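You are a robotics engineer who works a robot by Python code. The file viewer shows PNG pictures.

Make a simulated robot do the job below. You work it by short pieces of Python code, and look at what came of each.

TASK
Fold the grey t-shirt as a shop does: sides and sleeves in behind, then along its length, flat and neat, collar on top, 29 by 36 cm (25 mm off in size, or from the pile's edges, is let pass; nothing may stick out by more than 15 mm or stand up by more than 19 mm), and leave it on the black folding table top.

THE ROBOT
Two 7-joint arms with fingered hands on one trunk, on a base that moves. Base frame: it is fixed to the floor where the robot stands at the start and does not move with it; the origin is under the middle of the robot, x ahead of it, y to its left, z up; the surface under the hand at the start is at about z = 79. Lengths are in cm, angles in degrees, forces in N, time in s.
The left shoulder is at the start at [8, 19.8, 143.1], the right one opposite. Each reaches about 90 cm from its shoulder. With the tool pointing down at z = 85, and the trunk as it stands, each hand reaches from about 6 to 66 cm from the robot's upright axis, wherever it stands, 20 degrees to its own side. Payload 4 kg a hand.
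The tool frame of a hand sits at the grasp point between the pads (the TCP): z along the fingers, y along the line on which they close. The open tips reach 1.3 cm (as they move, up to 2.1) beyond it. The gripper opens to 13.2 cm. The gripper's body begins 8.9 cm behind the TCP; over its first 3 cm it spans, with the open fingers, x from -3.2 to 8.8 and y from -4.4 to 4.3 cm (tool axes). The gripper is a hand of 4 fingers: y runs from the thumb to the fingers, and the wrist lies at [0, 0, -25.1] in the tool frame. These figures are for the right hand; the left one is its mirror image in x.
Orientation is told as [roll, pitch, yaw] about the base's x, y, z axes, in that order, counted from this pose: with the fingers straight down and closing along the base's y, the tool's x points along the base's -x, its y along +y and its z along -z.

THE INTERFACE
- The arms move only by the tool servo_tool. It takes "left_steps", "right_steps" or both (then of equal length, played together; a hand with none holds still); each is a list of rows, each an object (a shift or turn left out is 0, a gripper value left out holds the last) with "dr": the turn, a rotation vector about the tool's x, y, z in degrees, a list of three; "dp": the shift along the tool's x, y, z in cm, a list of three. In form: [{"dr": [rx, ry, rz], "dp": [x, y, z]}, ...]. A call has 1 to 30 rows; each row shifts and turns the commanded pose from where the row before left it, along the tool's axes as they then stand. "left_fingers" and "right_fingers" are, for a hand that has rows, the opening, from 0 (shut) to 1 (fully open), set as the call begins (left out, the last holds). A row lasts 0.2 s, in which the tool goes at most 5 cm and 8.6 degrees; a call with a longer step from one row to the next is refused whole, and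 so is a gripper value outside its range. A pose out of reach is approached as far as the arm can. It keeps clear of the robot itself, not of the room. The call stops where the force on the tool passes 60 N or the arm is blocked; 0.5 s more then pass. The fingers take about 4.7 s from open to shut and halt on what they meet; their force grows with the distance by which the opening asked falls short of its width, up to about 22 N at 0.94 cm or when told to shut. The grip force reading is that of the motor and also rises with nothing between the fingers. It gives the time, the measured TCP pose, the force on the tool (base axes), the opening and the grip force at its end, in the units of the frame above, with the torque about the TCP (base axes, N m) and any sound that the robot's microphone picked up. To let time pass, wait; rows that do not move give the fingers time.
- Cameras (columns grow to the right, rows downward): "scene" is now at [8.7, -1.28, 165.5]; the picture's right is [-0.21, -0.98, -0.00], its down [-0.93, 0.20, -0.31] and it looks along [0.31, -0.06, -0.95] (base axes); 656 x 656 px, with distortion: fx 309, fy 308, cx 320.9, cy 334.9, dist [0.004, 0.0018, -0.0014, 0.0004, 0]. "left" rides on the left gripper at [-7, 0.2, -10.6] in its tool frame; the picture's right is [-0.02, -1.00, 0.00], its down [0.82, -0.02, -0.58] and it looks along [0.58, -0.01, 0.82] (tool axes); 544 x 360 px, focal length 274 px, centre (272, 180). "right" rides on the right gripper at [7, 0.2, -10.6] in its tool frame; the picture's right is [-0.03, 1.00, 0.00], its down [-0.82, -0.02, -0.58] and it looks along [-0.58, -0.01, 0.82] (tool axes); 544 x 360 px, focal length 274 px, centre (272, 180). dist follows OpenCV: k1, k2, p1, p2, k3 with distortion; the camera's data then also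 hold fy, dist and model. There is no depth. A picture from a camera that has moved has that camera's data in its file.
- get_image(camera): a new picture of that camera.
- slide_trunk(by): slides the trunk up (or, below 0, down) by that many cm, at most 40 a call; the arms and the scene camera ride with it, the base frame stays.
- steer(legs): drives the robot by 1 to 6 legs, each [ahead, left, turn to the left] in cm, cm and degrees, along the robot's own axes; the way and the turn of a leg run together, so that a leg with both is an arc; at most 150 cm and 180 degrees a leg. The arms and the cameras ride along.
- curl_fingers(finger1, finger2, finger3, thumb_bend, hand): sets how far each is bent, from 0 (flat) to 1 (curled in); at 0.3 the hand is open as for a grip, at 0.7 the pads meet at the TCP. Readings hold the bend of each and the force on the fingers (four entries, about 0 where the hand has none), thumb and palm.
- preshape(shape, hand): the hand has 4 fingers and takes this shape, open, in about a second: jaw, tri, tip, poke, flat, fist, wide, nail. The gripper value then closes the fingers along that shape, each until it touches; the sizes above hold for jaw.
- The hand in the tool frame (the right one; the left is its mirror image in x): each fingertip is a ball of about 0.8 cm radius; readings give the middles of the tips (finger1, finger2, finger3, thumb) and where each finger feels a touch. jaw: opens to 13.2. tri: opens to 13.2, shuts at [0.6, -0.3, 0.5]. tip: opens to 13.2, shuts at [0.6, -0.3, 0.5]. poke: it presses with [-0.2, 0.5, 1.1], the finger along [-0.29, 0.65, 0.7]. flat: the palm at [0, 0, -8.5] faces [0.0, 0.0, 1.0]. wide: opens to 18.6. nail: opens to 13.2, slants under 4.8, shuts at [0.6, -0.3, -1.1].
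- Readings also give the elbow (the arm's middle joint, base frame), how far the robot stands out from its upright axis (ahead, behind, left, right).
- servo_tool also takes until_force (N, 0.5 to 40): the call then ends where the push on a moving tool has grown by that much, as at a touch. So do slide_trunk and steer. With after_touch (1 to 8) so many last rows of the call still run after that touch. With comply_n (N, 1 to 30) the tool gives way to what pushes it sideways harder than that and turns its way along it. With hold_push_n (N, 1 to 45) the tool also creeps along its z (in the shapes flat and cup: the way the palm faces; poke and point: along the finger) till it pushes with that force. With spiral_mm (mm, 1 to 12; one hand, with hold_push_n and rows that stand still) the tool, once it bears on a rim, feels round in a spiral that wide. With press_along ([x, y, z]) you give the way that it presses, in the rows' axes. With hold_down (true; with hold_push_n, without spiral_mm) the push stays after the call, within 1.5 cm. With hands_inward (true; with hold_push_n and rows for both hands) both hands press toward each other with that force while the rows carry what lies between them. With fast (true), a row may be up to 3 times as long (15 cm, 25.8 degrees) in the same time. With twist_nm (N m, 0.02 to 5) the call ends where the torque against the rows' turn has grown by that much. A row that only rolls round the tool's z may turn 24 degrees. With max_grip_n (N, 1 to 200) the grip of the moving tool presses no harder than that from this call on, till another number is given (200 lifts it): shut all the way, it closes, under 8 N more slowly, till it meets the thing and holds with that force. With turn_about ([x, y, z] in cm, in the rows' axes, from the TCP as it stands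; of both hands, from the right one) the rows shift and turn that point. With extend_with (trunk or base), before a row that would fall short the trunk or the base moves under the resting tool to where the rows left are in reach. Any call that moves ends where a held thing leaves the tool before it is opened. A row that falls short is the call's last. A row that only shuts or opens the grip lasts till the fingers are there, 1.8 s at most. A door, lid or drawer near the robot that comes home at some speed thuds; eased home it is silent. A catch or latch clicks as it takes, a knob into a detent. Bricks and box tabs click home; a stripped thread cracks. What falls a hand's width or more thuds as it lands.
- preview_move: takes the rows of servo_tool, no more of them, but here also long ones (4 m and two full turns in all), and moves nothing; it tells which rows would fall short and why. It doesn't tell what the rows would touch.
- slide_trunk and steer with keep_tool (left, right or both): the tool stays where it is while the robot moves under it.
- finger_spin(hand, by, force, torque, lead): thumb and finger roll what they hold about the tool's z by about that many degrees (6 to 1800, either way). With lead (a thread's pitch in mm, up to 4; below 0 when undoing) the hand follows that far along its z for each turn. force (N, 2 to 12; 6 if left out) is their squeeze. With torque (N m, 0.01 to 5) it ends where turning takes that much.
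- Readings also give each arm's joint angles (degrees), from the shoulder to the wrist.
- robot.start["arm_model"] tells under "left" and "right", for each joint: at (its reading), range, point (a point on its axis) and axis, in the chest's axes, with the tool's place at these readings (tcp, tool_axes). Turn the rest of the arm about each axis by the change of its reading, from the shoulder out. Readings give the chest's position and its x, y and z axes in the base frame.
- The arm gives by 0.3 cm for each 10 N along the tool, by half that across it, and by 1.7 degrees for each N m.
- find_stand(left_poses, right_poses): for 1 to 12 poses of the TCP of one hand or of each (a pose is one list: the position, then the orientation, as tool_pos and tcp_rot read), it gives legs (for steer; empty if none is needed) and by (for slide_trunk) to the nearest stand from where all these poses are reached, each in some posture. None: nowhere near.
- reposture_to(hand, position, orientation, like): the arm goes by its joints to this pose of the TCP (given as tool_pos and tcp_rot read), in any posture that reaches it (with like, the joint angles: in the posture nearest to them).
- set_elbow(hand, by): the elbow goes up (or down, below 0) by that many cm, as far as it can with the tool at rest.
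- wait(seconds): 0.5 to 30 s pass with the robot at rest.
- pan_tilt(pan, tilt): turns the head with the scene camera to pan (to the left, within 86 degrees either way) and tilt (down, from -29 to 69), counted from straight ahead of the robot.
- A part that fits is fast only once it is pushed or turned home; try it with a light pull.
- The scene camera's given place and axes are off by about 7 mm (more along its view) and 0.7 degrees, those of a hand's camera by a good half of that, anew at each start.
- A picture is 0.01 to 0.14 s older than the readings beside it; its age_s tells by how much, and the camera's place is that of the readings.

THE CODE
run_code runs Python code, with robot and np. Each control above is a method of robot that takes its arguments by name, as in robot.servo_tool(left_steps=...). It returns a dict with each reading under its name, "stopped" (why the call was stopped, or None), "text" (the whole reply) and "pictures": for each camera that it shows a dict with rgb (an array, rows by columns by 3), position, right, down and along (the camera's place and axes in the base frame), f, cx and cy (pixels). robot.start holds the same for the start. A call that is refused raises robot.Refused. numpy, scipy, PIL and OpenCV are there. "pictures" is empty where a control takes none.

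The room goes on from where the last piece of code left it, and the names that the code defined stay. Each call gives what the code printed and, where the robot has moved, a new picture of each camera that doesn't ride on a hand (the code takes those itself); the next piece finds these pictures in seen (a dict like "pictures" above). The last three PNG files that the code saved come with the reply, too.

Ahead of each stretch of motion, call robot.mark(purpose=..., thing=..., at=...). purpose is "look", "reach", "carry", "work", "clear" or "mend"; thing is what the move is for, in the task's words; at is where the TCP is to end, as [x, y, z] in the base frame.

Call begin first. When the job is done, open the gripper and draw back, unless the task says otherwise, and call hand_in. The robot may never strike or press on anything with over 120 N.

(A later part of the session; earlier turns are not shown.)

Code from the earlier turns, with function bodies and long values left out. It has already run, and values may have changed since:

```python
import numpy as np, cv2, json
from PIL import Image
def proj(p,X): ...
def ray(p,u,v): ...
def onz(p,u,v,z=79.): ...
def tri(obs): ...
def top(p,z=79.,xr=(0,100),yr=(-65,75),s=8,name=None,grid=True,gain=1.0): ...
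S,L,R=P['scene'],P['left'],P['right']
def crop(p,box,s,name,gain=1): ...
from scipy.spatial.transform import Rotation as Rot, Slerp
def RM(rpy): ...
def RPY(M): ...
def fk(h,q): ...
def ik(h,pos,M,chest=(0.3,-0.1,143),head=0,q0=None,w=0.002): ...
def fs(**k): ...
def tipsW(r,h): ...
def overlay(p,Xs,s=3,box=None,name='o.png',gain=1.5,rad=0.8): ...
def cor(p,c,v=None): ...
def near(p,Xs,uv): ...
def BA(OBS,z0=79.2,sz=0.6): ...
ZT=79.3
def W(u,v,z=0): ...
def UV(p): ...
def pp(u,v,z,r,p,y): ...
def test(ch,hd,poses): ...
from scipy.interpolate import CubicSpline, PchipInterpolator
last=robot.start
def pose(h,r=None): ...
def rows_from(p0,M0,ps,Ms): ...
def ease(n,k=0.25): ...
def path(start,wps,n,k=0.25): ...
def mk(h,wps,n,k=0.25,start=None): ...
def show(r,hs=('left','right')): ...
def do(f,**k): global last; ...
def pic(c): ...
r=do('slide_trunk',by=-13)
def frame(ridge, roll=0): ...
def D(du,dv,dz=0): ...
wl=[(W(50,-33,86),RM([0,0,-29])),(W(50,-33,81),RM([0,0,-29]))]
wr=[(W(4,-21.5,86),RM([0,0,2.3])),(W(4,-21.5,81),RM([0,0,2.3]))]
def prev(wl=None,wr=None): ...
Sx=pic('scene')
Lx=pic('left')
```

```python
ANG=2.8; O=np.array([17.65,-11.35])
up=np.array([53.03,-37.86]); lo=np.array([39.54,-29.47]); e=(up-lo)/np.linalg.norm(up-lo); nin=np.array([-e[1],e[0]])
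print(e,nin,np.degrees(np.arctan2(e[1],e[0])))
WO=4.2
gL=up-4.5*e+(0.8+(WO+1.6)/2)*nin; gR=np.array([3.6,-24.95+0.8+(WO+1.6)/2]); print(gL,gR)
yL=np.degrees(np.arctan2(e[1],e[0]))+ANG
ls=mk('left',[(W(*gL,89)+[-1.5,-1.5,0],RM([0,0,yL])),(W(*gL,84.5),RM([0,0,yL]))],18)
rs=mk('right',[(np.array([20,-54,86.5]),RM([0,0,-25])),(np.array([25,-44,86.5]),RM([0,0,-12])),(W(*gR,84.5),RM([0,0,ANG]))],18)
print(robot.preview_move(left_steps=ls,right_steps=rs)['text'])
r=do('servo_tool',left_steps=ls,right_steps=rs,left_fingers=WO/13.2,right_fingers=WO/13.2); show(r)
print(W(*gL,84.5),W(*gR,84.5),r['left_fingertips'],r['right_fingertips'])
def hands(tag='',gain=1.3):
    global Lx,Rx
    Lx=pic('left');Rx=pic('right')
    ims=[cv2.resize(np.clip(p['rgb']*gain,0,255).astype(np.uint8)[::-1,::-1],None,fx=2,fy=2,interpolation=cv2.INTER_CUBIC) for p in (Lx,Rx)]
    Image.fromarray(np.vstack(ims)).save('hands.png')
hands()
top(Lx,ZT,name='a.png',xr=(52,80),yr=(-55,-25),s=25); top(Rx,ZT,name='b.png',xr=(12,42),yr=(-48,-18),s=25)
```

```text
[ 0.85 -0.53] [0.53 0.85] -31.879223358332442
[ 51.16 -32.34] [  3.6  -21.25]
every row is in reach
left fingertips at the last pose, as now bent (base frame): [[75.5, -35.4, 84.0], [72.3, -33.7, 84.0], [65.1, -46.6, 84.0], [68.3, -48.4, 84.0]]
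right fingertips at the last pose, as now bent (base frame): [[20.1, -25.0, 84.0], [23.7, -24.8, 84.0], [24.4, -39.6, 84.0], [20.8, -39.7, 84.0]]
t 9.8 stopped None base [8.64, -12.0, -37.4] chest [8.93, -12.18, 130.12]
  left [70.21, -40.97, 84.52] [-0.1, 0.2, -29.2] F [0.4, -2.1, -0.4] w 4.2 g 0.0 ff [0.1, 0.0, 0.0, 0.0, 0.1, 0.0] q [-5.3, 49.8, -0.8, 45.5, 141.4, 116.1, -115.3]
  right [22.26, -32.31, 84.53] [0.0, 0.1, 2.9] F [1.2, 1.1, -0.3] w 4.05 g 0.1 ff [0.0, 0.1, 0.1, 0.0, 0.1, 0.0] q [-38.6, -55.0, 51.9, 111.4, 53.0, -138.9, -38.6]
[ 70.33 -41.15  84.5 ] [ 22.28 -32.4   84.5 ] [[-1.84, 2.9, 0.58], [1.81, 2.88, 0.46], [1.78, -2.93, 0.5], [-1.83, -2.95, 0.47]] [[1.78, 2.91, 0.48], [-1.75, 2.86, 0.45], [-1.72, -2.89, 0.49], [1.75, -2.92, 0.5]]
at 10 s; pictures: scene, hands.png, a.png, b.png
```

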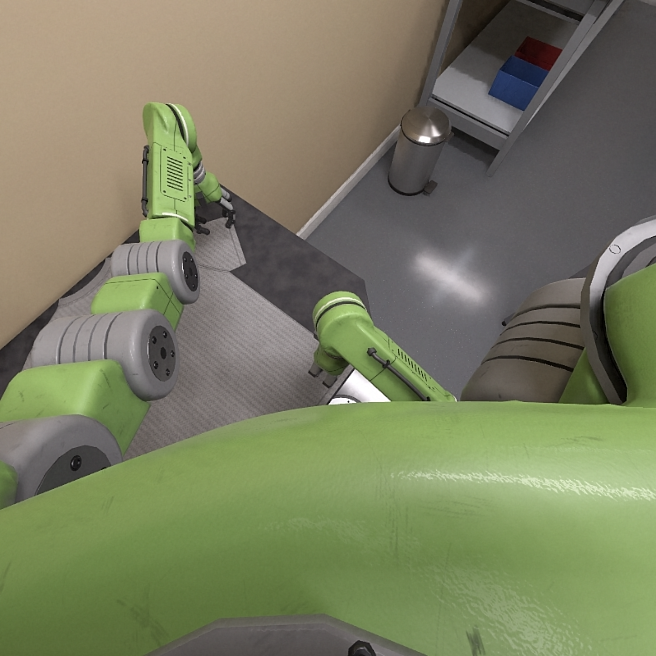

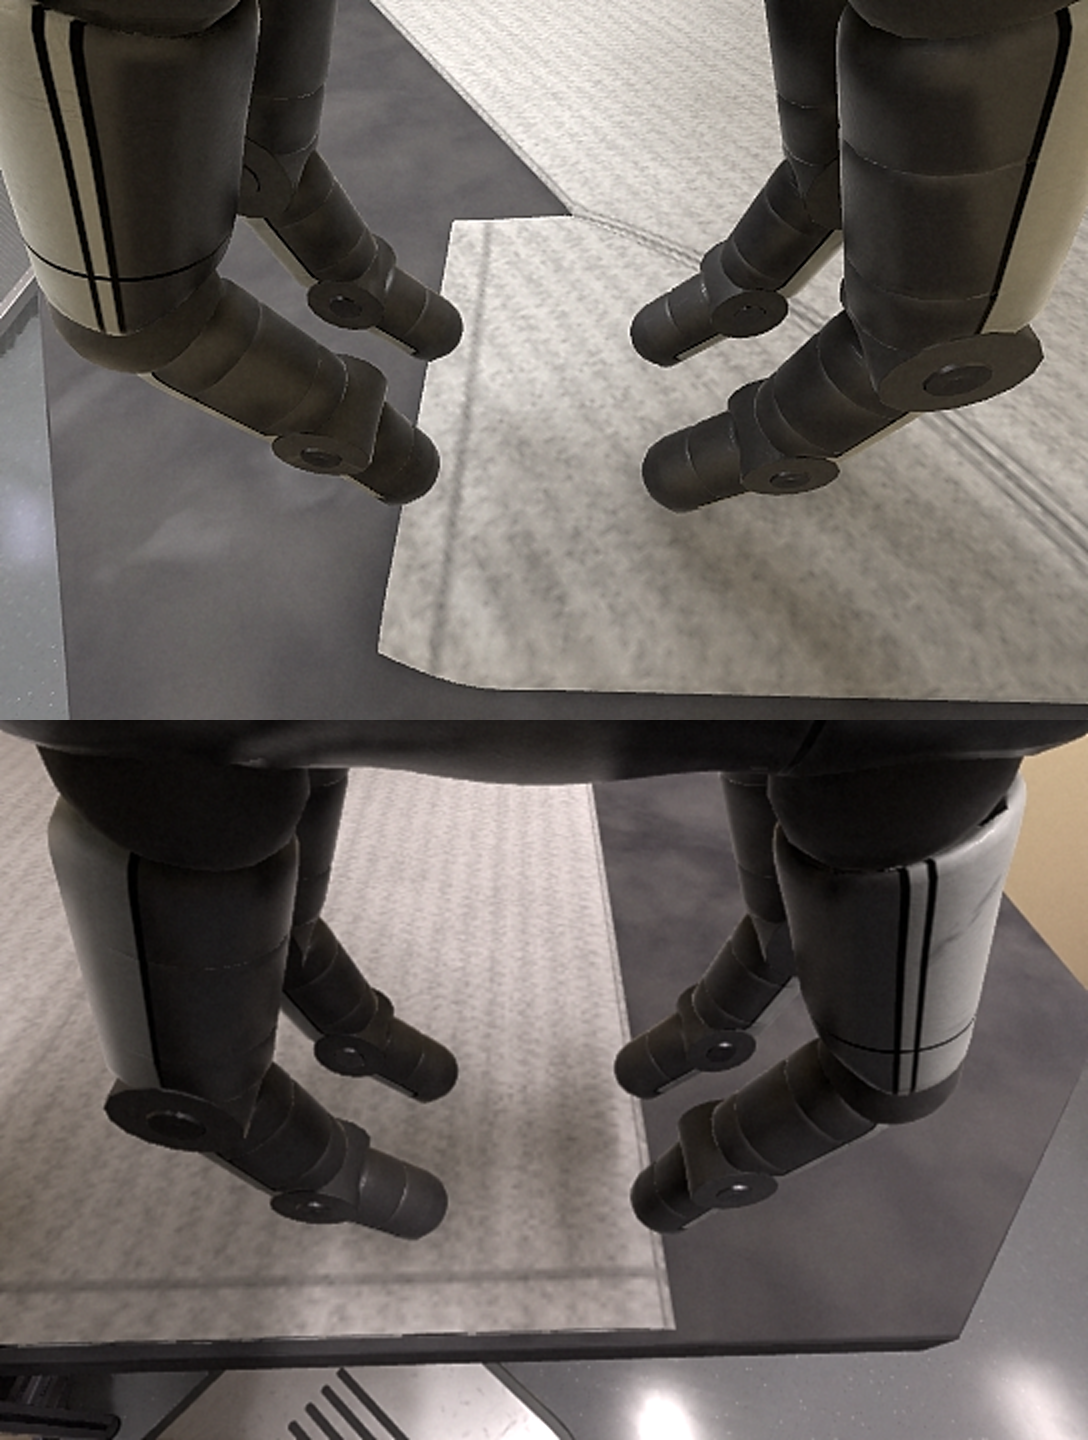

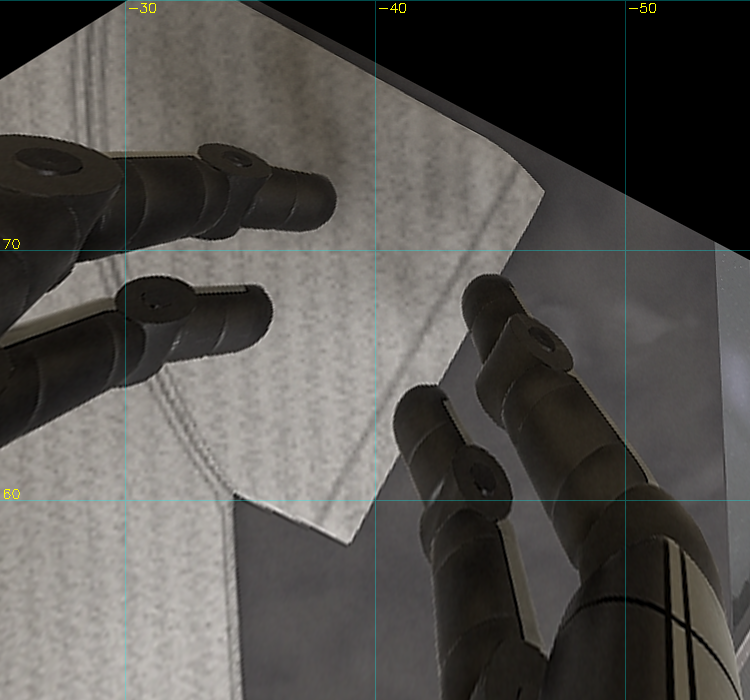

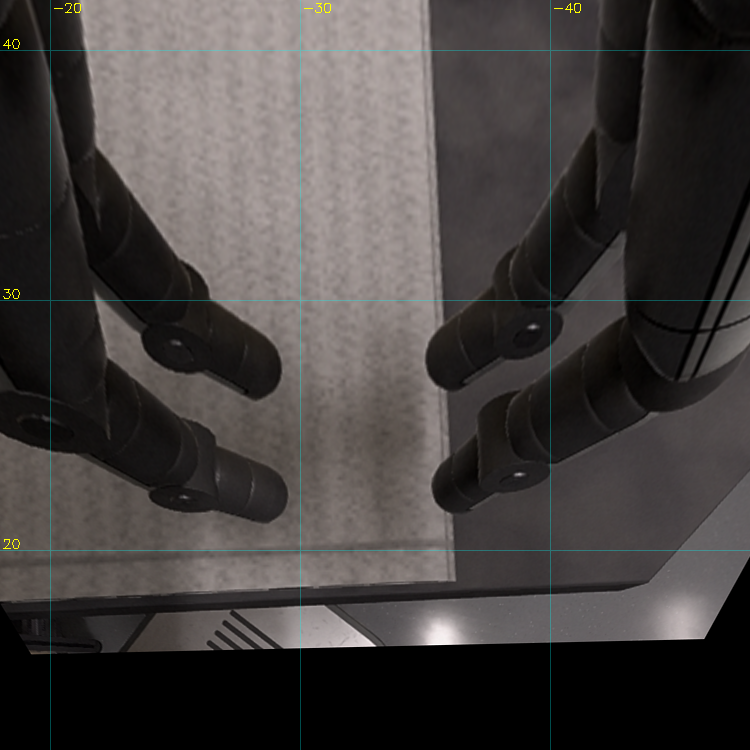

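```python
robot.mark(purpose='reach',thing='right sleeve and right hem corner of the grey t-shirt',at=list(W(*gL,80.6)))
ls=mk('left',[(W(*gL,81.4),RM([0,0,yL]))],4); rs=mk('right',[(W(*gR,81.4),RM([0,0,ANG]))],4)
r=do('servo_tool',left_steps=ls,right_steps=rs); show(r)
Z=[{}]*6
r=do('servo_tool',left_steps=[{'dp':[0,0,0]}]*6,right_steps=[{'dp':[0,0,0]}]*6,hold_push_n=7); show(r); print(r['text'])
hands()
```

```text
t 11.1 stopped None base [8.64, -12.0, -37.4] chest [8.95, -12.19, 130.04]
  left [70.44, -41.2, 81.44] [-0.2, -0.2, -28.8] F [-1.9, -0.4, 2.9] w 4.2 g 0.0 ff [0.0, 0.0, 0.0, 0.1, 0.1, 0.0] q [-5.3, 52.7, -4.2, 39.3, 146.5, 106.0, -109.7]
  right [22.31, -32.34, 81.4] [0.0, 0.1, 2.8] F [0.4, 1.7, 0.3] w 4.05 g 0.0 ff [0.0, 0.0, 0.0, 0.1, 0.0, 0.0] q [-38.5, -50.5, 43.8, 111.6, 48.5, -132.5, -43.1]
t 12.7 stopped None base [8.63, -12.0, -37.4] chest [8.89, -12.14, 130.05]
  left [70.41, -41.13, 80.85] [-0.2, -0.2, -28.8] F [-1.0, -0.1, 2.0] w 4.2 g 0.1 ff [0.1, 0.0, 0.1, 0.0, 0.0, 0.0] q [-5.3, 53.4, -5.0, 38.0, 147.5, 104.0, -108.8]
  right [22.28, -32.37, 80.56] [0.1, 0.0, 2.9] F [-1.3, 1.6, 8.1] w 4.09 g 0.0 ff [0.1, 0.0, 0.0, 0.1, 0.0, 0.1] q [-38.2, -49.7, 42.1, 111.2, 47.1, -130.2, -45.0]
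time: 12.7
left_tool_pos: [70.41, -41.13, 80.85]
left_tcp_rot: [-0.2, -0.2, -28.8]
left_force: [-1.0, -0.1, 2.0]
left_mean force: [-1.2, 0.05, 2.93]
left_torque: [0.01, -0.2, 0.07]
left_gripper_width: 4.2
left_grip_force: 0.1
left_shape: jaw
left_bend: [0.58, 0.58, 0.58, 0.57]
left_finger forces: [0.1, 0.0, 0.1, 0.0, 0.0, 0.0]
left_fingertips: [[-1.84, 2.9, 0.58], [1.81, 2.88, 0.46], [1.78, -2.93, 0.5], [-1.83, -2.95, 0.47]]
left_joint angles: [-5.3, 53.4, -5.0, 38.0, 147.5, 104.0, -108.8]
left_elbow: [48.0, -20.4, 111.6]
right_tool_pos: [22.28, -32.37, 80.56]
right_tcp_rot: [0.1, 0.0, 2.9]
right_force: [-1.3, 1.6, 8.1]
right_mean force: [0.34, 1.28, 2.49]
right_torque: [-0.22, -0.16, 0.11]
right_gripper_width: 4.09
right_grip_force: 0.0
right_shape: jaw
right_bend: [0.58, 0.58, 0.57, 0.58]
right_finger forces: [0.1, 0.0, 0.0, 0.1, 0.0, 0.1]
right_fingertips: [[1.76, 2.74, 0.48], [-1.77, 2.73, 0.52], [-1.72, -2.89, 0.49], [1.75, -2.92, 0.5]]
right_joint angles: [-38.2, -49.7, 42.1, 111.2, 47.1, -130.2, -45.0]
right_elbow: [-8.3, -32.7, 102.1]
left joints allow a turn about the tool's z of: [60.0, -280.0]
right joints allow a turn about the tool's z of: [220.0, -130.0]
trunk travel left (down, up): [-71.0, 13.0]
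robot x, y, heading: [8.63, -12.0, -37.4]
stands out: [76.0, 28.0, 28.0, 36.0]
chest position: [8.89, -12.14, 130.05]
chest axes: [[0.7947, -0.607, -0.0015], [0.607, 0.7947, 0.0002], [0.0011, -0.0011, 1.0]]
head pan, tilt: [-12.0, 71.7]
at 13 s; pictures: scene, hands.png
```

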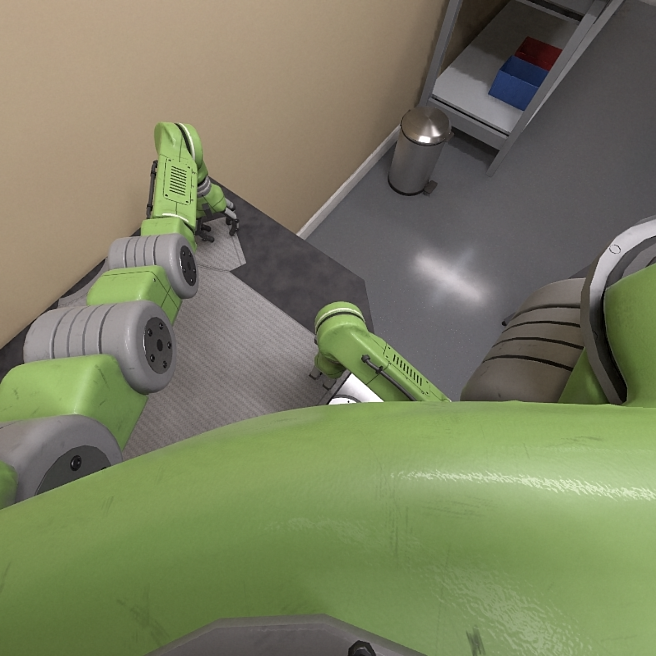

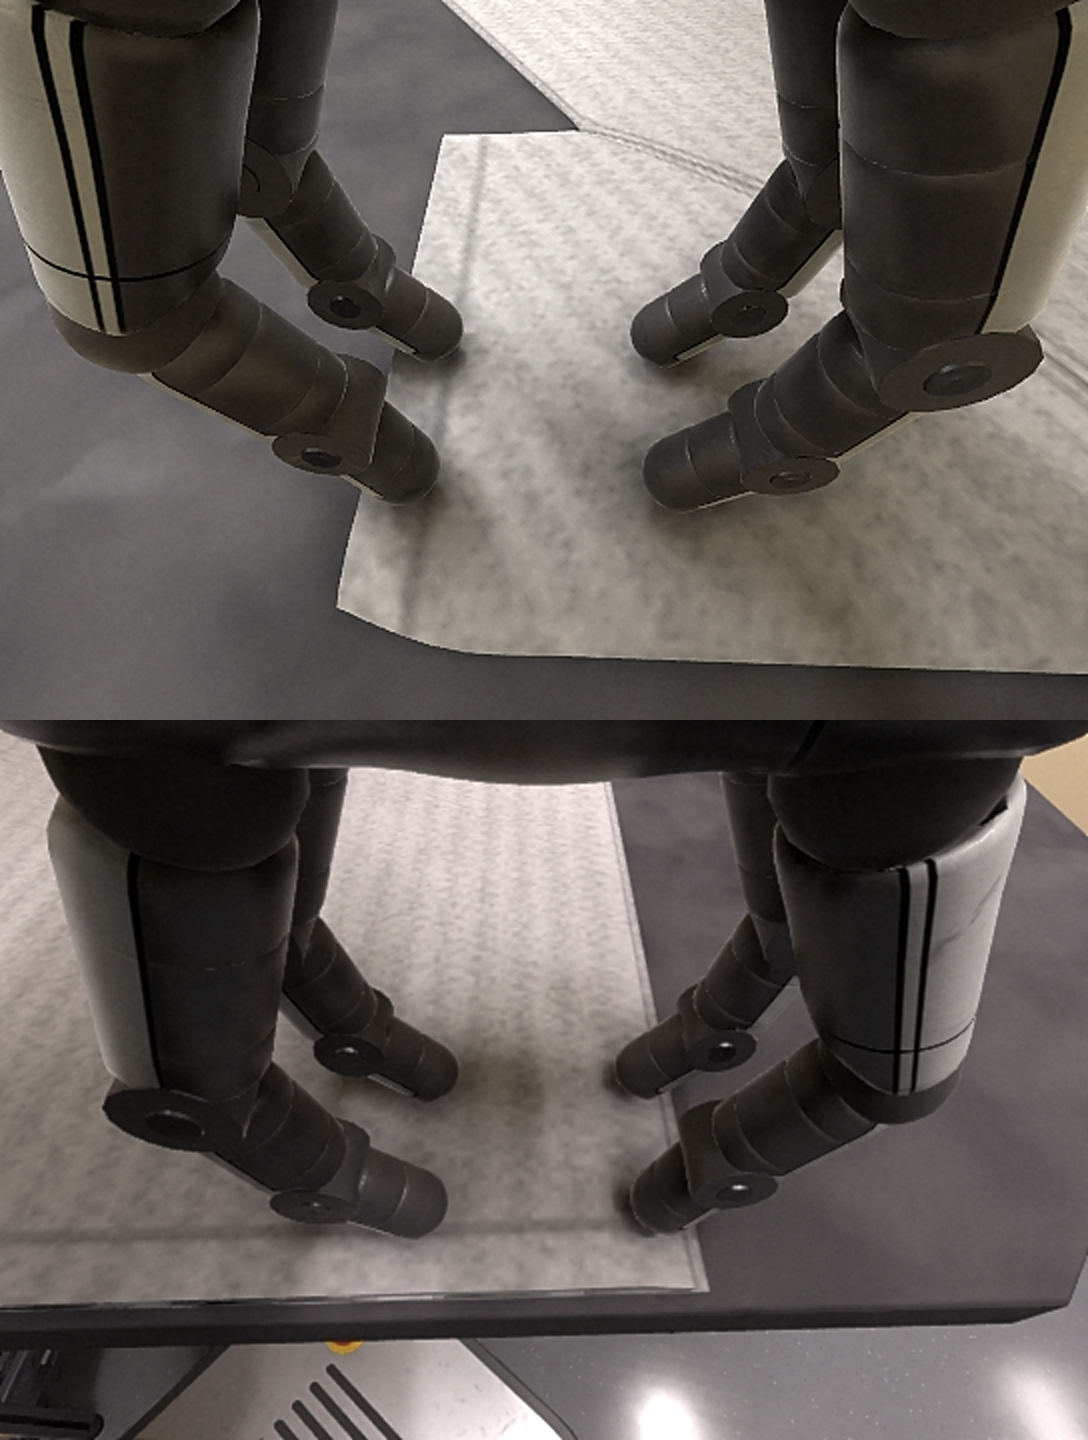

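```python
Z0={'dp':[0,0,0]}
r=do('servo_tool',left_steps=[Z0]*5,right_steps=[Z0]*5,hold_push_n=7.5); show(r)
if r['left_force'][2]>5 and r['right_force'][2]>5:
    st_=[Z0]+[{'dp':[0,0.25,0]}]*7+[Z0]*4
    r=do('servo_tool',left_steps=st_,right_steps=st_,hold_push_n=7.5,left_fingers=0,right_fingers=0); show(r)
    print(r['left_fingertips'],r['right_fingertips'])
hands()
```

```text
t 14.4 stopped None base [8.64, -12.0, -37.4] chest [8.84, -12.13, 130.04]
  left [70.42, -41.23, 80.62] [-0.2, -0.3, -28.8] F [-1.1, -0.2, 5.5] w 4.22 g 0.1 ff [0.0, 0.1, 0.1, 0.1, 0.0, 0.0] q [-5.3, 54.2, -5.6, 36.8, 148.1, 102.6, -108.1]
  right [22.28, -32.38, 80.55] [0.2, 0.0, 2.8] F [-0.5, 1.4, 8.6] w 4.22 g 0.0 ff [0.0, 0.0, 0.0, 0.0, 0.1, 0.1] q [-38.0, -49.6, 42.1, 111.1, 47.3, -130.2, -45.1]
t 19.6 stopped None base [8.64, -12.0, -37.4] chest [8.83, -12.16, 130.04]
  left [71.26, -39.77, 80.66] [-0.2, -0.3, -28.8] F [-1.0, -1.6, 6.0] w 0.0 g 21.3 ff [0.0, 0.0, 0.0, 0.1, 0.0, 0.0] q [-3.7, 52.0, -4.3, 39.2, 147.3, 104.6, -110.7]
  right [22.24, -30.68, 80.62] [-0.1, -0.1, 2.9] F [-0.2, -2.4, 9.0] w 0.0 g 22.5 ff [0.0, 0.1, 0.0, 0.0, 0.0, 0.1] q [-43.5, -50.2, 43.2, 110.5, 46.8, -129.9, -39.8]
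[[-1.8, 1.41, 0.67], [1.72, 1.12, 0.48], [1.86, -0.62, 0.6], [-1.74, -0.3, 0.58]] [[1.74, 1.16, 0.56], [-1.86, 1.02, 0.54], [-1.78, -0.72, 0.61], [1.72, -0.41, 0.54]]
at 20 s; pictures: scene, hands.png
```

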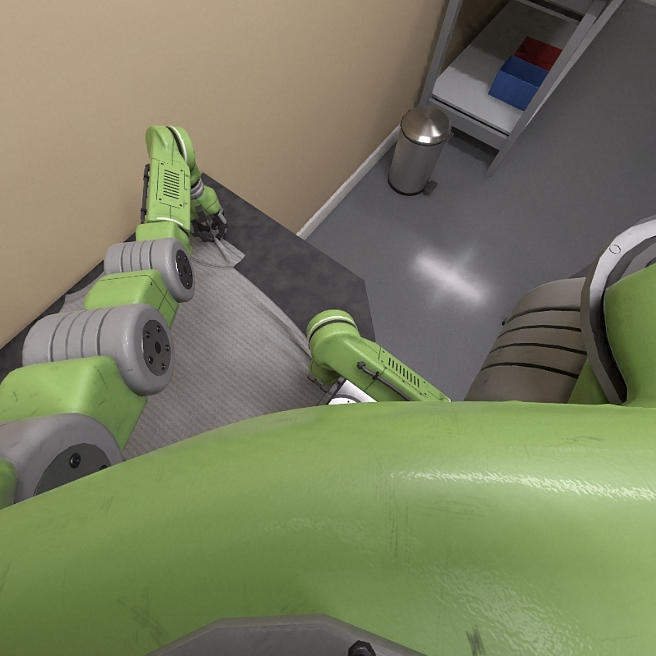

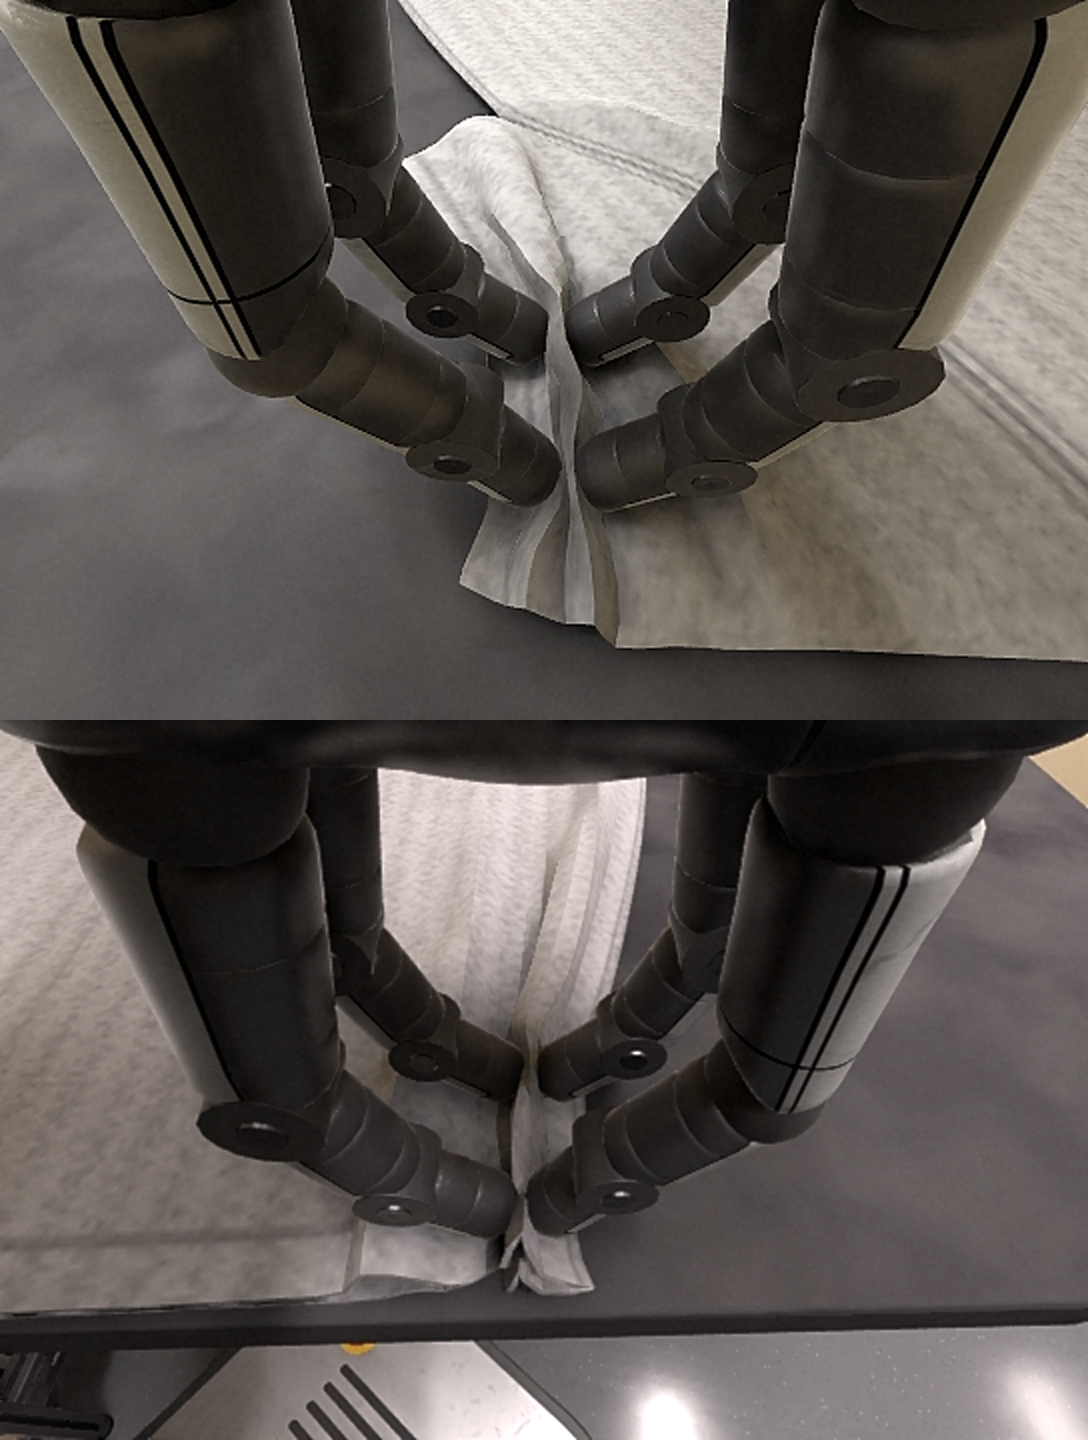

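```python
def zoom(p,box,s,name,gain=1.4):
    im=np.clip(p['rgb']*gain,0,255).astype(np.uint8)[::-1,::-1][box[1]:box[3],box[0]:box[2]]
    Image.fromarray(cv2.resize(np.ascontiguousarray(im),None,fx=s,fy=s,interpolation=cv2.INTER_CUBIC)).save(name)
zoom(Lx,(180,130,380,350),5,'a.png',1.6); zoom(Rx,(150,130,370,320),5,'b.png',1.7)
Sx=pic('scene'); top(Sx,ZT,name='c.png',xr=(10,95),yr=(-60,40),s=11)
print(UV(pose('left')[0]),UV(pose('right')[0]))
```

```text
[ 52.16 -31.  ] [  3.64 -19.53]
at 20 s; pictures: a.png, b.png, c.png
```

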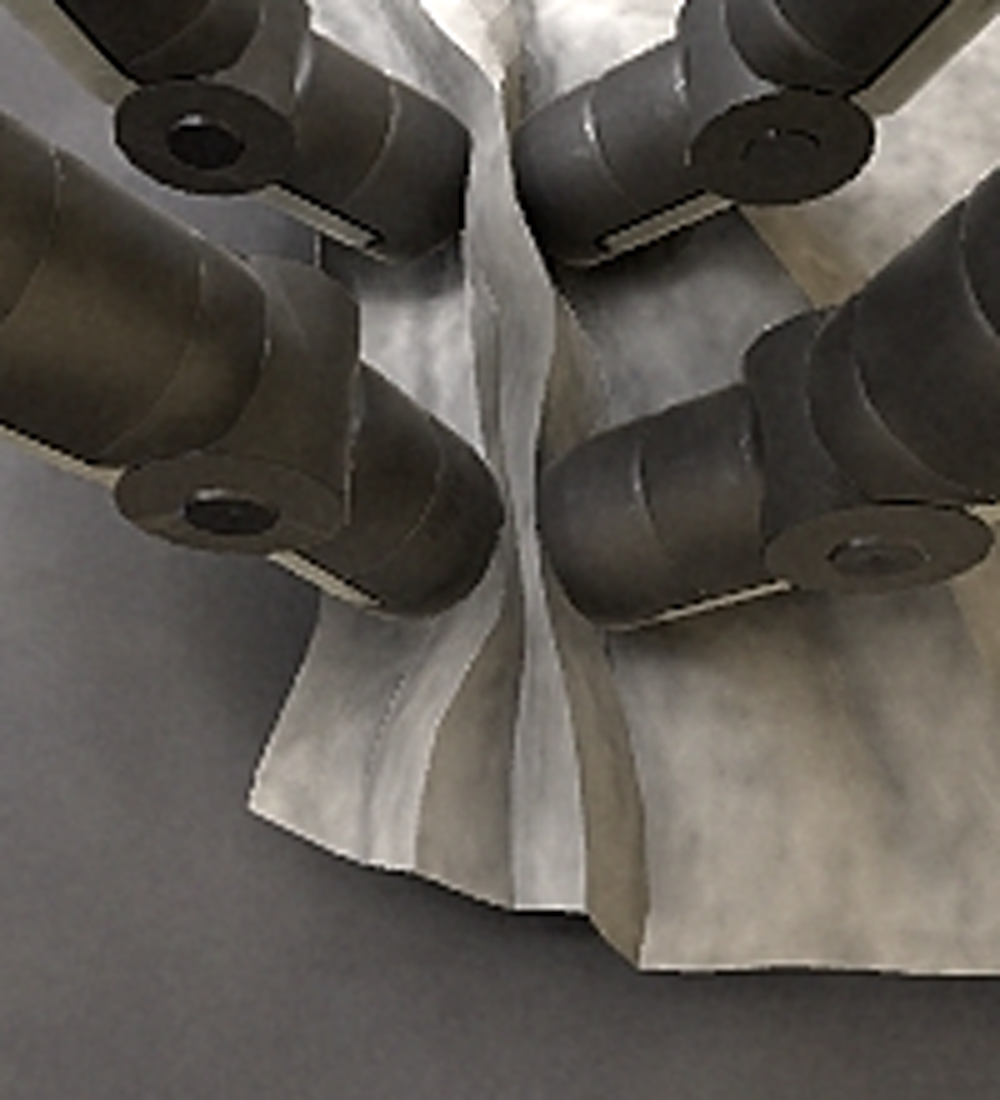

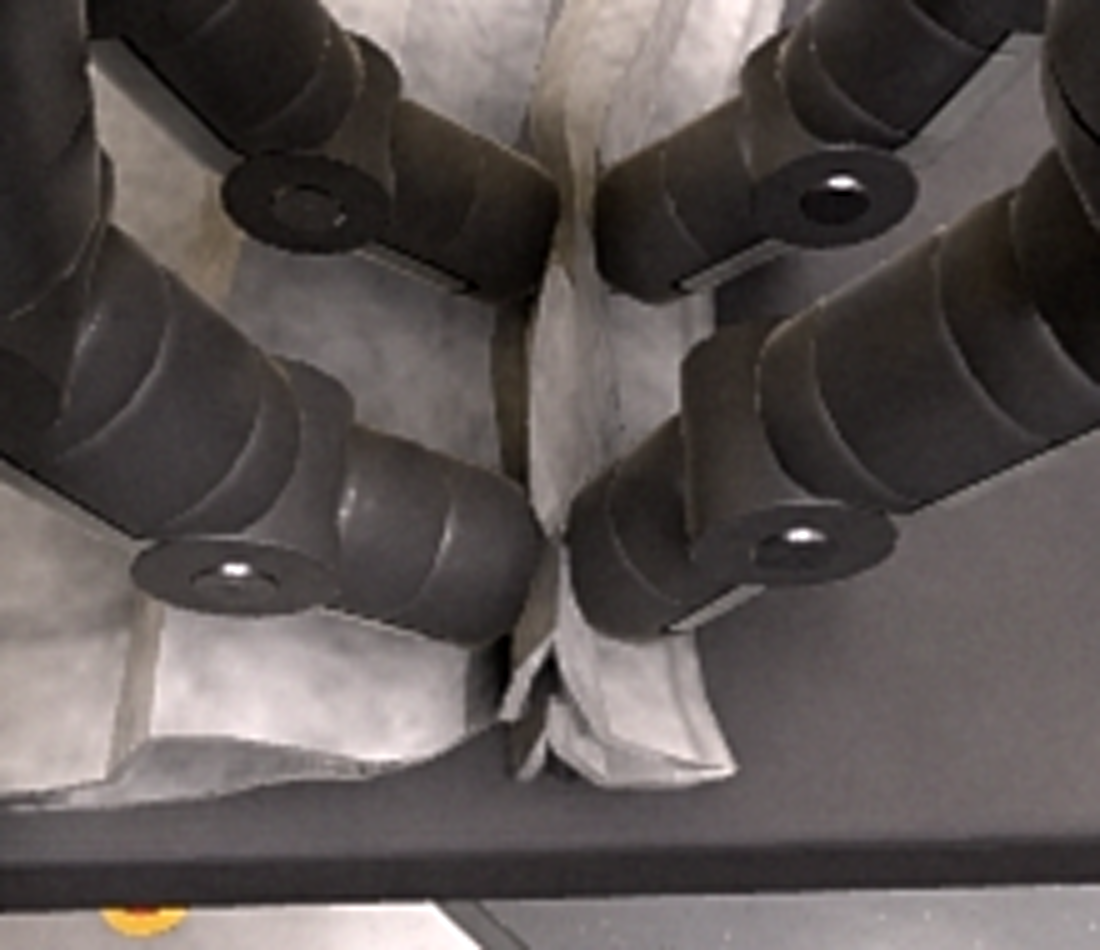

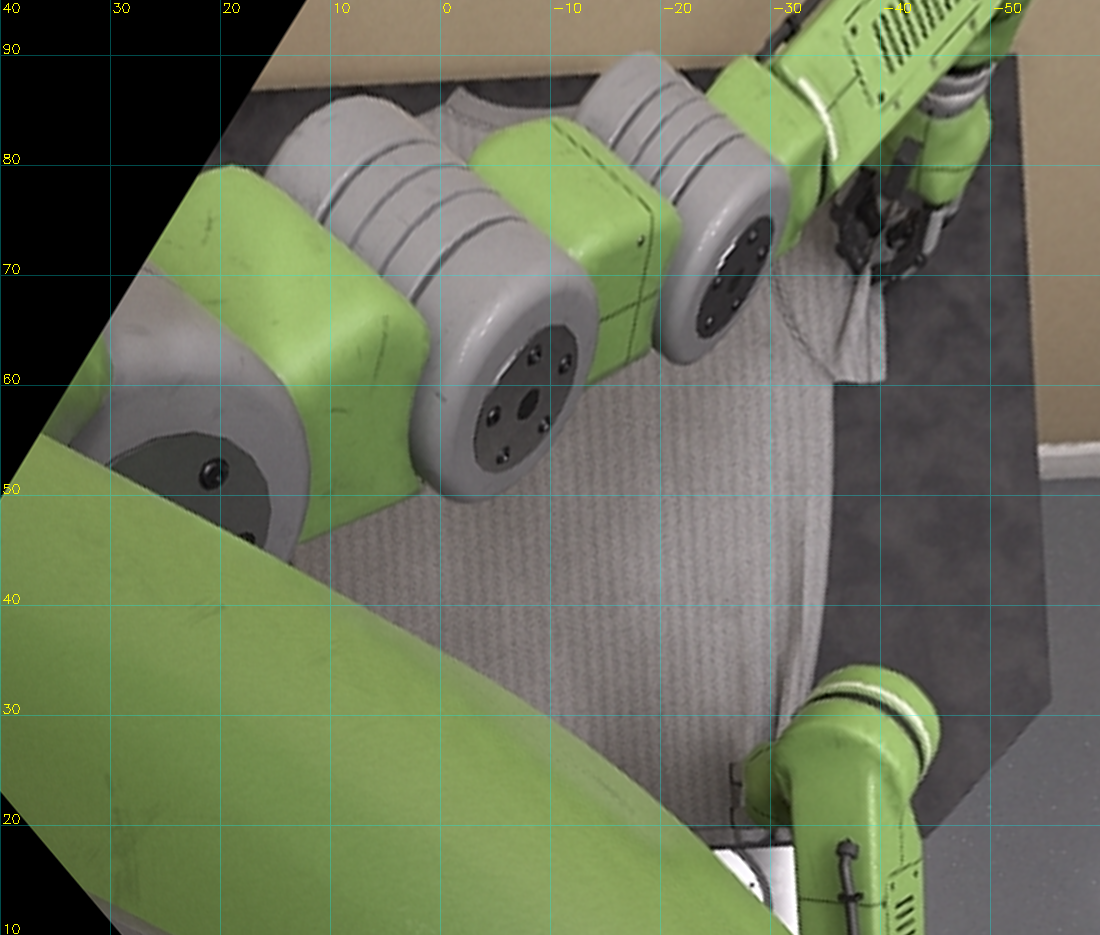

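```python
S0=cor(S,'scene'); L0=cor(L,'left')
def patch(p,fr,u0,u1,v0,v1,s=8,z=None):
    o,a=fr; a=np.radians(a)
    U,V=np.meshgrid(np.arange(u1,u0,-1/s),np.arange(v1,v0,-1/s),indexing='ij')
    X=np.stack([o[0]+U*np.cos(a)-V*np.sin(a),o[1]+U*np.sin(a)+V*np.cos(a),np.full_like(U,z or ZT)],-1)
    uv=np.nan_to_num(proj(p,X),nan=-10).astype(np.float32)
    g=cv2.remap(p['rgb'].mean(2).astype(np.float32),uv[...,0],uv[...,1],cv2.INTER_CUBIC)
    return cv2.GaussianBlur(g,(0,0),1.5)-cv2.GaussianBlur(g,(0,0),10)
FR0=(np.array([17.66,-11.69]),2.3)
def match(pref,pnow,u,v,h=5,m=4,fr=None):
    fr=fr or (O,ANG)
    a=patch(pref,FR0,u-h,u+h,v-h,v+h); b=patch(pnow,fr,u-h-m,u+h+m,v-h-m,v+h+m)
    # drop the stripes
    a=a-a.mean(0); b=b-cv2.blur(b,(1,81))
    c=cv2.matchTemplate(b,a,cv2.TM_CCOEFF_NORMED); _,mx,_,loc=cv2.minMaxLoc(c)
    return round(mx,2),(m-loc[1]/8,m-loc[0]/8)
for u,v in [(14,-10),(22,-3),(24,-12),(32,-14),(36,-17),(27,2)]:
    print(u,v,match(S0,Sx,u,v),match(L0,Sx,u,v))
crop(Sx,(0,200,200,420),5,'a.png',1.3)
```

```text
14 -10 (0.56, (-0.125, -1.375)) (0.53, (-0.25, -1.625))
22 -3 (0.62, (-0.25, -1.5)) (0.7, (-0.25, -1.625))
24 -12 (0.56, (-0.25, -1.375)) (0.23, (0.75, -0.625))
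32 -14 (0.58, (-0.375, -1.375)) (0.19, (-1.125, 3.625))
36 -17 (0.61, (-0.375, -1.5)) (0.17, (3.625, -2.0))
27 2 (0.57, (-0.375, -1.5)) (0.71, (-0.25, -1.625))
at 20 s; pictures: a.png
```

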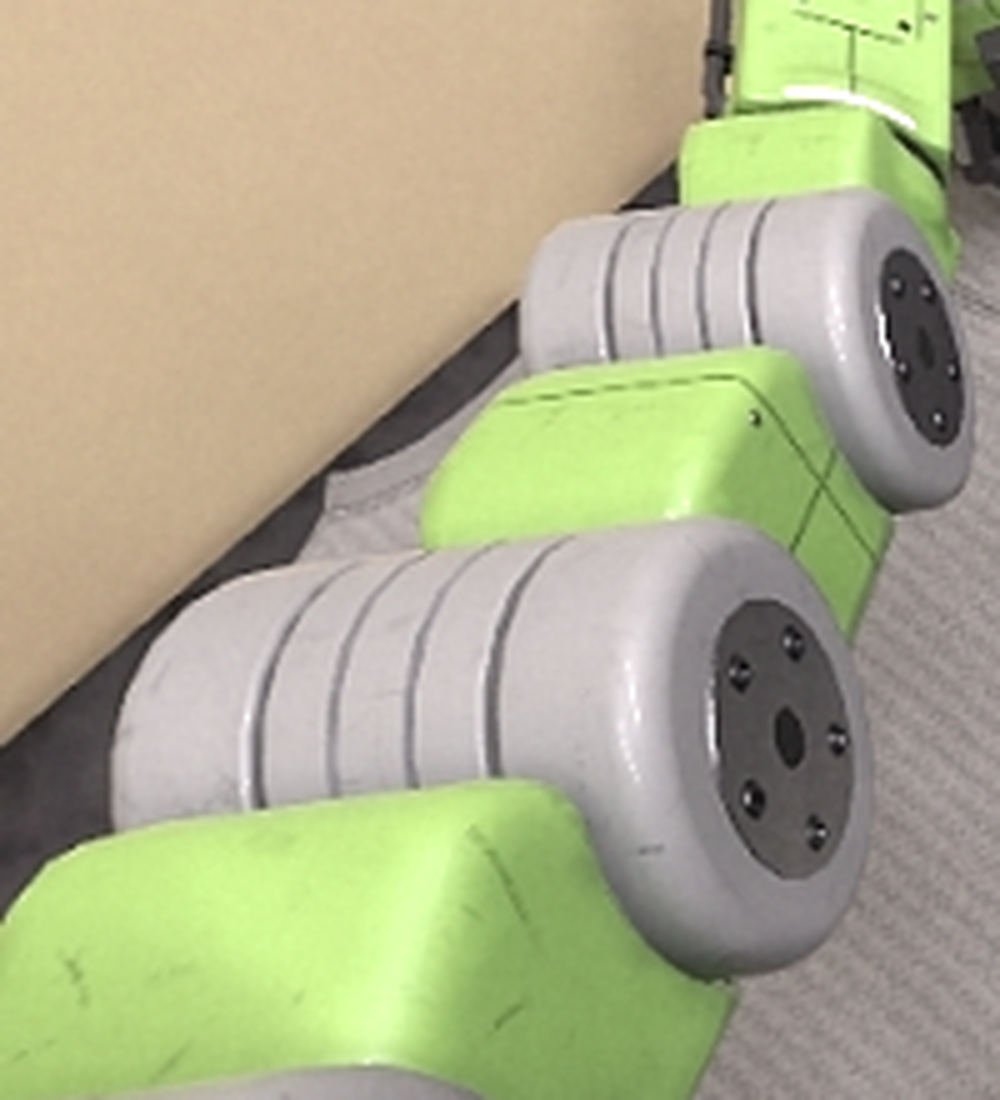

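```python
O=np.array([17.47,-12.75]); ANG=2.5; VF=-14.5
def tcp(pinch,M,off=(0,0.35,0.55)): return pinch-M@np.array(off)
def wl_(dv,h,ph,u=52.2,roll=0):
    c,s=np.cos(np.radians(ph)),np.sin(np.radians(ph)); M=frame(D(.85,-.53*c,.42*s),roll); return (tcp(W(u,VF+dv,ZT+h),M),M)
def wr_(dv,h,u=3.6,roll=0):
    M=RM([roll,0,ANG]); return (tcp(W(u,VF+dv,ZT+h),M,(0,0.25,0.55)),M)
WL=[wl_(-13.2,7.5,30,52.4),wl_(-7.6,13,60),wl_(0,15,90)]
WR=[wr_(-3.1,2.6,3.8),wr_(-2,3.9),wr_(0,4.4)]
robot.mark(purpose='work',thing='right side and sleeve of the grey t-shirt',at=list(wl_(15.5,1.6,180)[0]))
ls=mk('left',WL,14); rs=mk('right',WR,14)
t=robot.preview_move(left_steps=ls,right_steps=rs)['text']; print(t)
if 'every row' in t:
    r=do('servo_tool',left_steps=ls,right_steps=rs); show(r)
    hands(); Sx=pic('scene'); crop(Sx,(30,100,400,450),3,'a.png',1.2)
```

```text
every row is in reach
left fingertips at the last pose, as now bent (base frame): [[71.8, -23.8, 94.8], [68.6, -24.2, 93.3], [68.7, -25.9, 93.2], [71.9, -25.6, 94.9]]
right fingertips at the last pose, as now bent (base frame): [[19.8, -26.2, 83.4], [23.4, -26.2, 83.5], [23.5, -27.9, 83.3], [19.9, -27.8, 83.4]]
t 22.8 stopped None base [8.64, -12.0, -37.4] chest [8.87, -12.1, 130.04]
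  left [70.0, -25.22, 94.56] [0.1, -26.3, 2.4] F [-2.7, -0.1, -1.6] w 0.0 g 21.0 ff [0.1, 0.0, 0.0, 0.1, 0.1, 0.1] q [-0.3, 6.5, 25.6, 96.3, 111.4, 136.2, -109.4]
  right [21.7, -27.3, 83.93] [0.0, 0.2, 2.3] F [0.0, 0.4, 3.2] w 0.0 g 21.8 ff [0.0, 0.0, 0.1, 0.0, 0.0, 0.1] q [-53.4, -55.1, 52.7, 109.7, 51.7, -136.9, -24.6]
at 26 s; pictures: scene, hands.png, a.png
```

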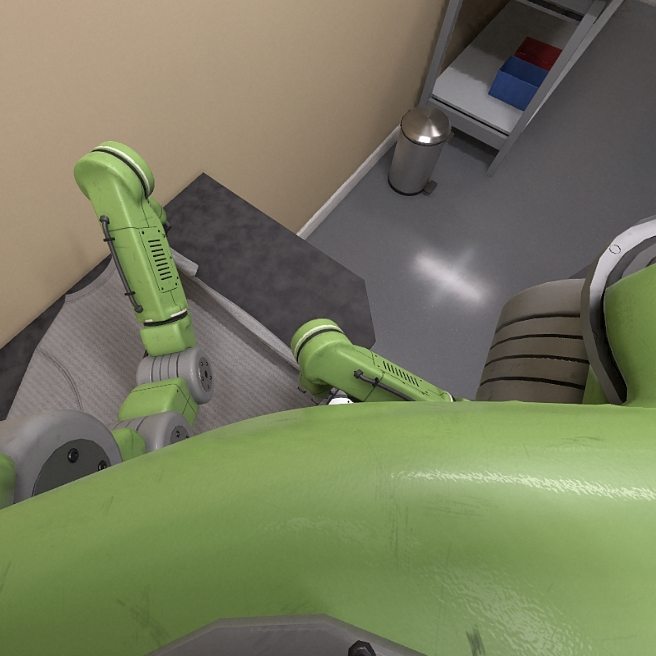

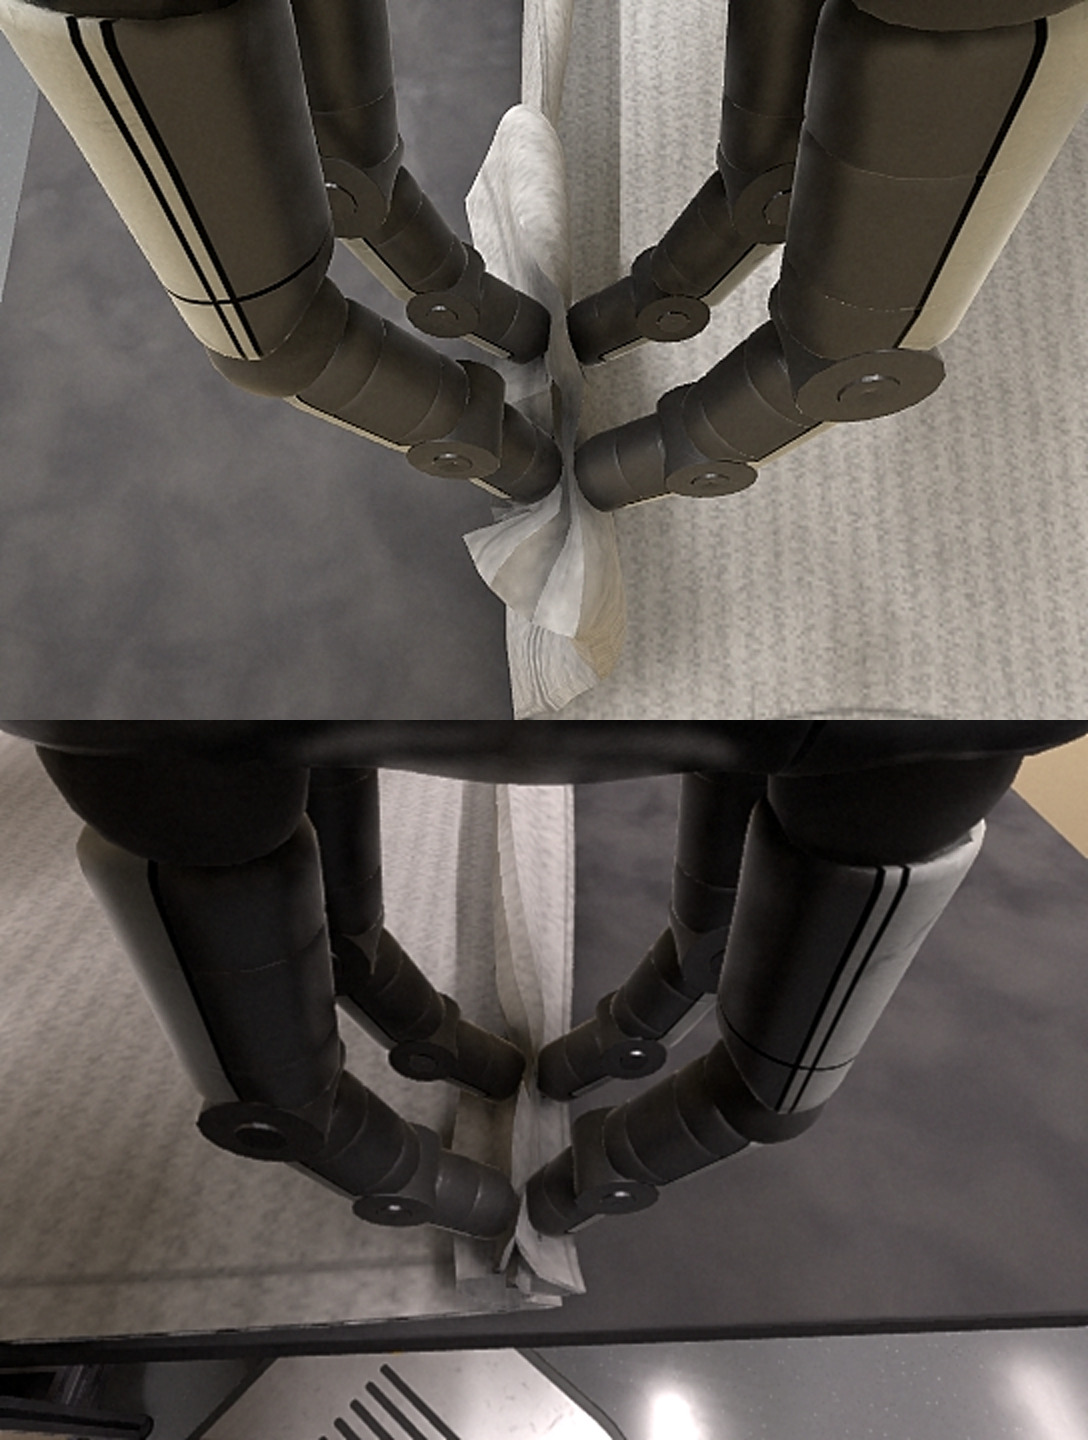

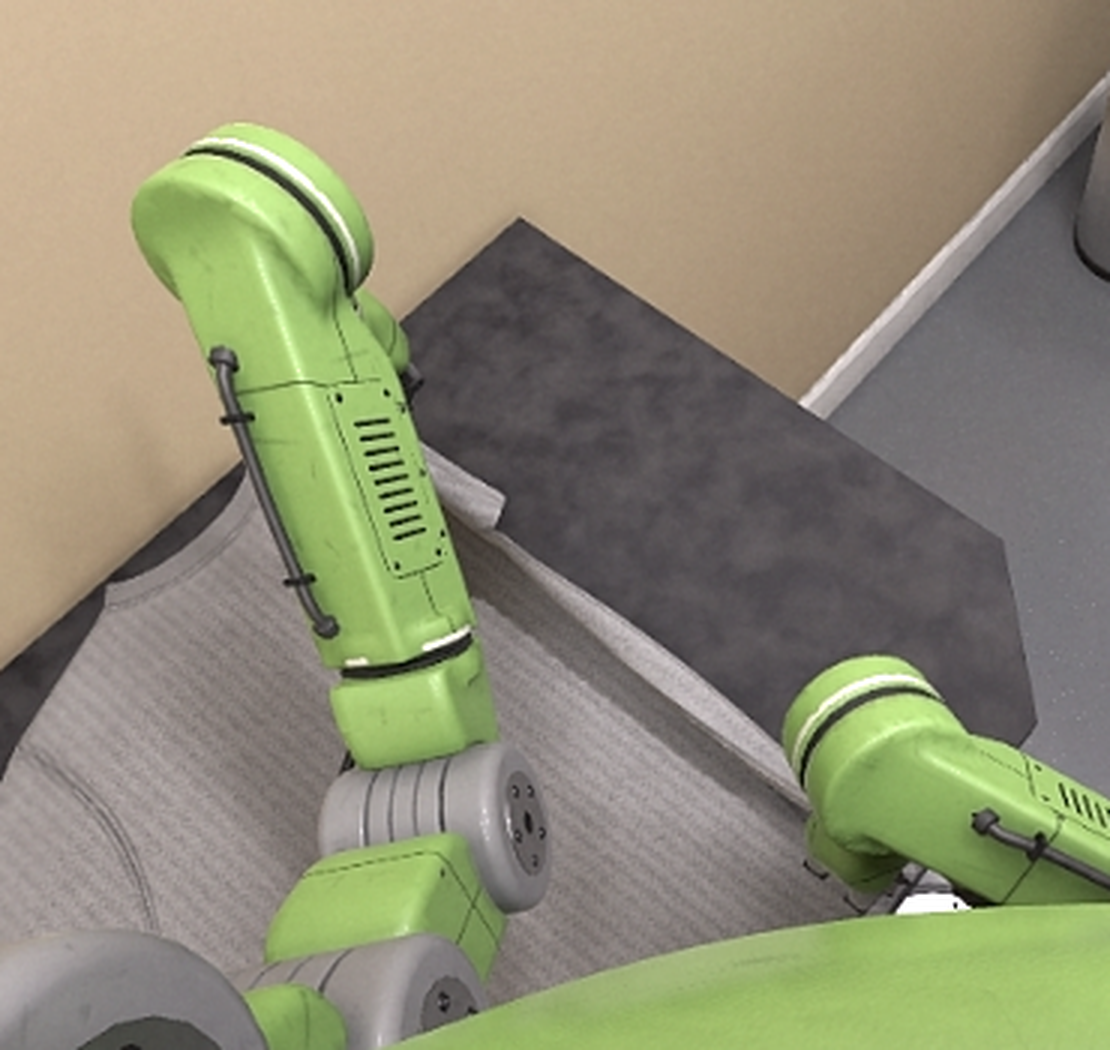

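```python
for u,v in [(14,-6),(22,-3),(27,2),(55,2),(60,10)]: print(u,v,match(S0,Sx,u,v))
WL=[wl_(7.7,13.2,120,roll=-4),wl_(13.4,7.8,150,roll=-10),wl_(15.6,2.6,176,roll=-14)]
WR=[wr_(2.1,4.1,roll=-3),wr_(3.5,3.0,roll=-7),wr_(4.1,2.1,roll=-10)]
print(RPY(WL[-1][1]),WL[-1][1][:,2],WR[-1][1][:,2])
ls=mk('left',WL,16); rs=mk('right',WR,16)
t=robot.preview_move(left_steps=ls,right_steps=rs)['text']; print(t)
if 'every row' in t:
    r=do('servo_tool',left_steps=ls,right_steps=rs); show(r)
    hands(); Sx=pic('scene'); top(Sx,ZT,name='a.png',xr=(10,95),yr=(-60,40),s=11)
```

```text
14 -6 (0.35, (0.0, 0.0))
22 -3 (0.3, (-0.125, 0.0))
27 2 (0.21, (1.625, 4.0))
55 2 (0.24, (2.375, -2.0))
60 10 (0.53, (-0.25, 0.125))
[-14.    -1.68  34.38] [ 0.16 -0.18 -0.97] [ 0.01 -0.17 -0.98]
every row is in reach
left fingertips at the last pose, as now bent (base frame): [[70.6, -7.5, 81.6], [67.7, -9.8, 81.6], [68.6, -11.2, 82.1], [71.5, -9.0, 82.2]]
right fingertips at the last pose, as now bent (base frame): [[19.7, -22.1, 81.2], [23.3, -22.1, 81.3], [23.3, -23.7, 81.5], [19.7, -23.7, 81.5]]
t 29.8 stopped None base [8.64, -12.0, -37.4] chest [8.89, -12.02, 130.04]
  left [69.71, -9.51, 82.53] [-14.0, -1.7, 34.5] F [-0.4, -0.8, 2.0] w 0.0 g 22.2 ff [0.1, 0.0, 0.1, 0.1, 0.1, 0.0] q [31.8, 3.1, 13.7, 96.5, 143.7, 128.7, -93.3]
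  right [21.56, -23.06, 82.0] [-9.6, -0.2, 2.4] F [0.5, 1.4, 2.7] w 0.0 g 21.3 ff [0.1, 0.1, 0.0, 0.0, 0.0, 0.0] q [-74.6, -51.2, 56.9, 97.8, 45.0, -139.4, -4.0]
at 31 s; pictures: scene, hands.png, a.png
```

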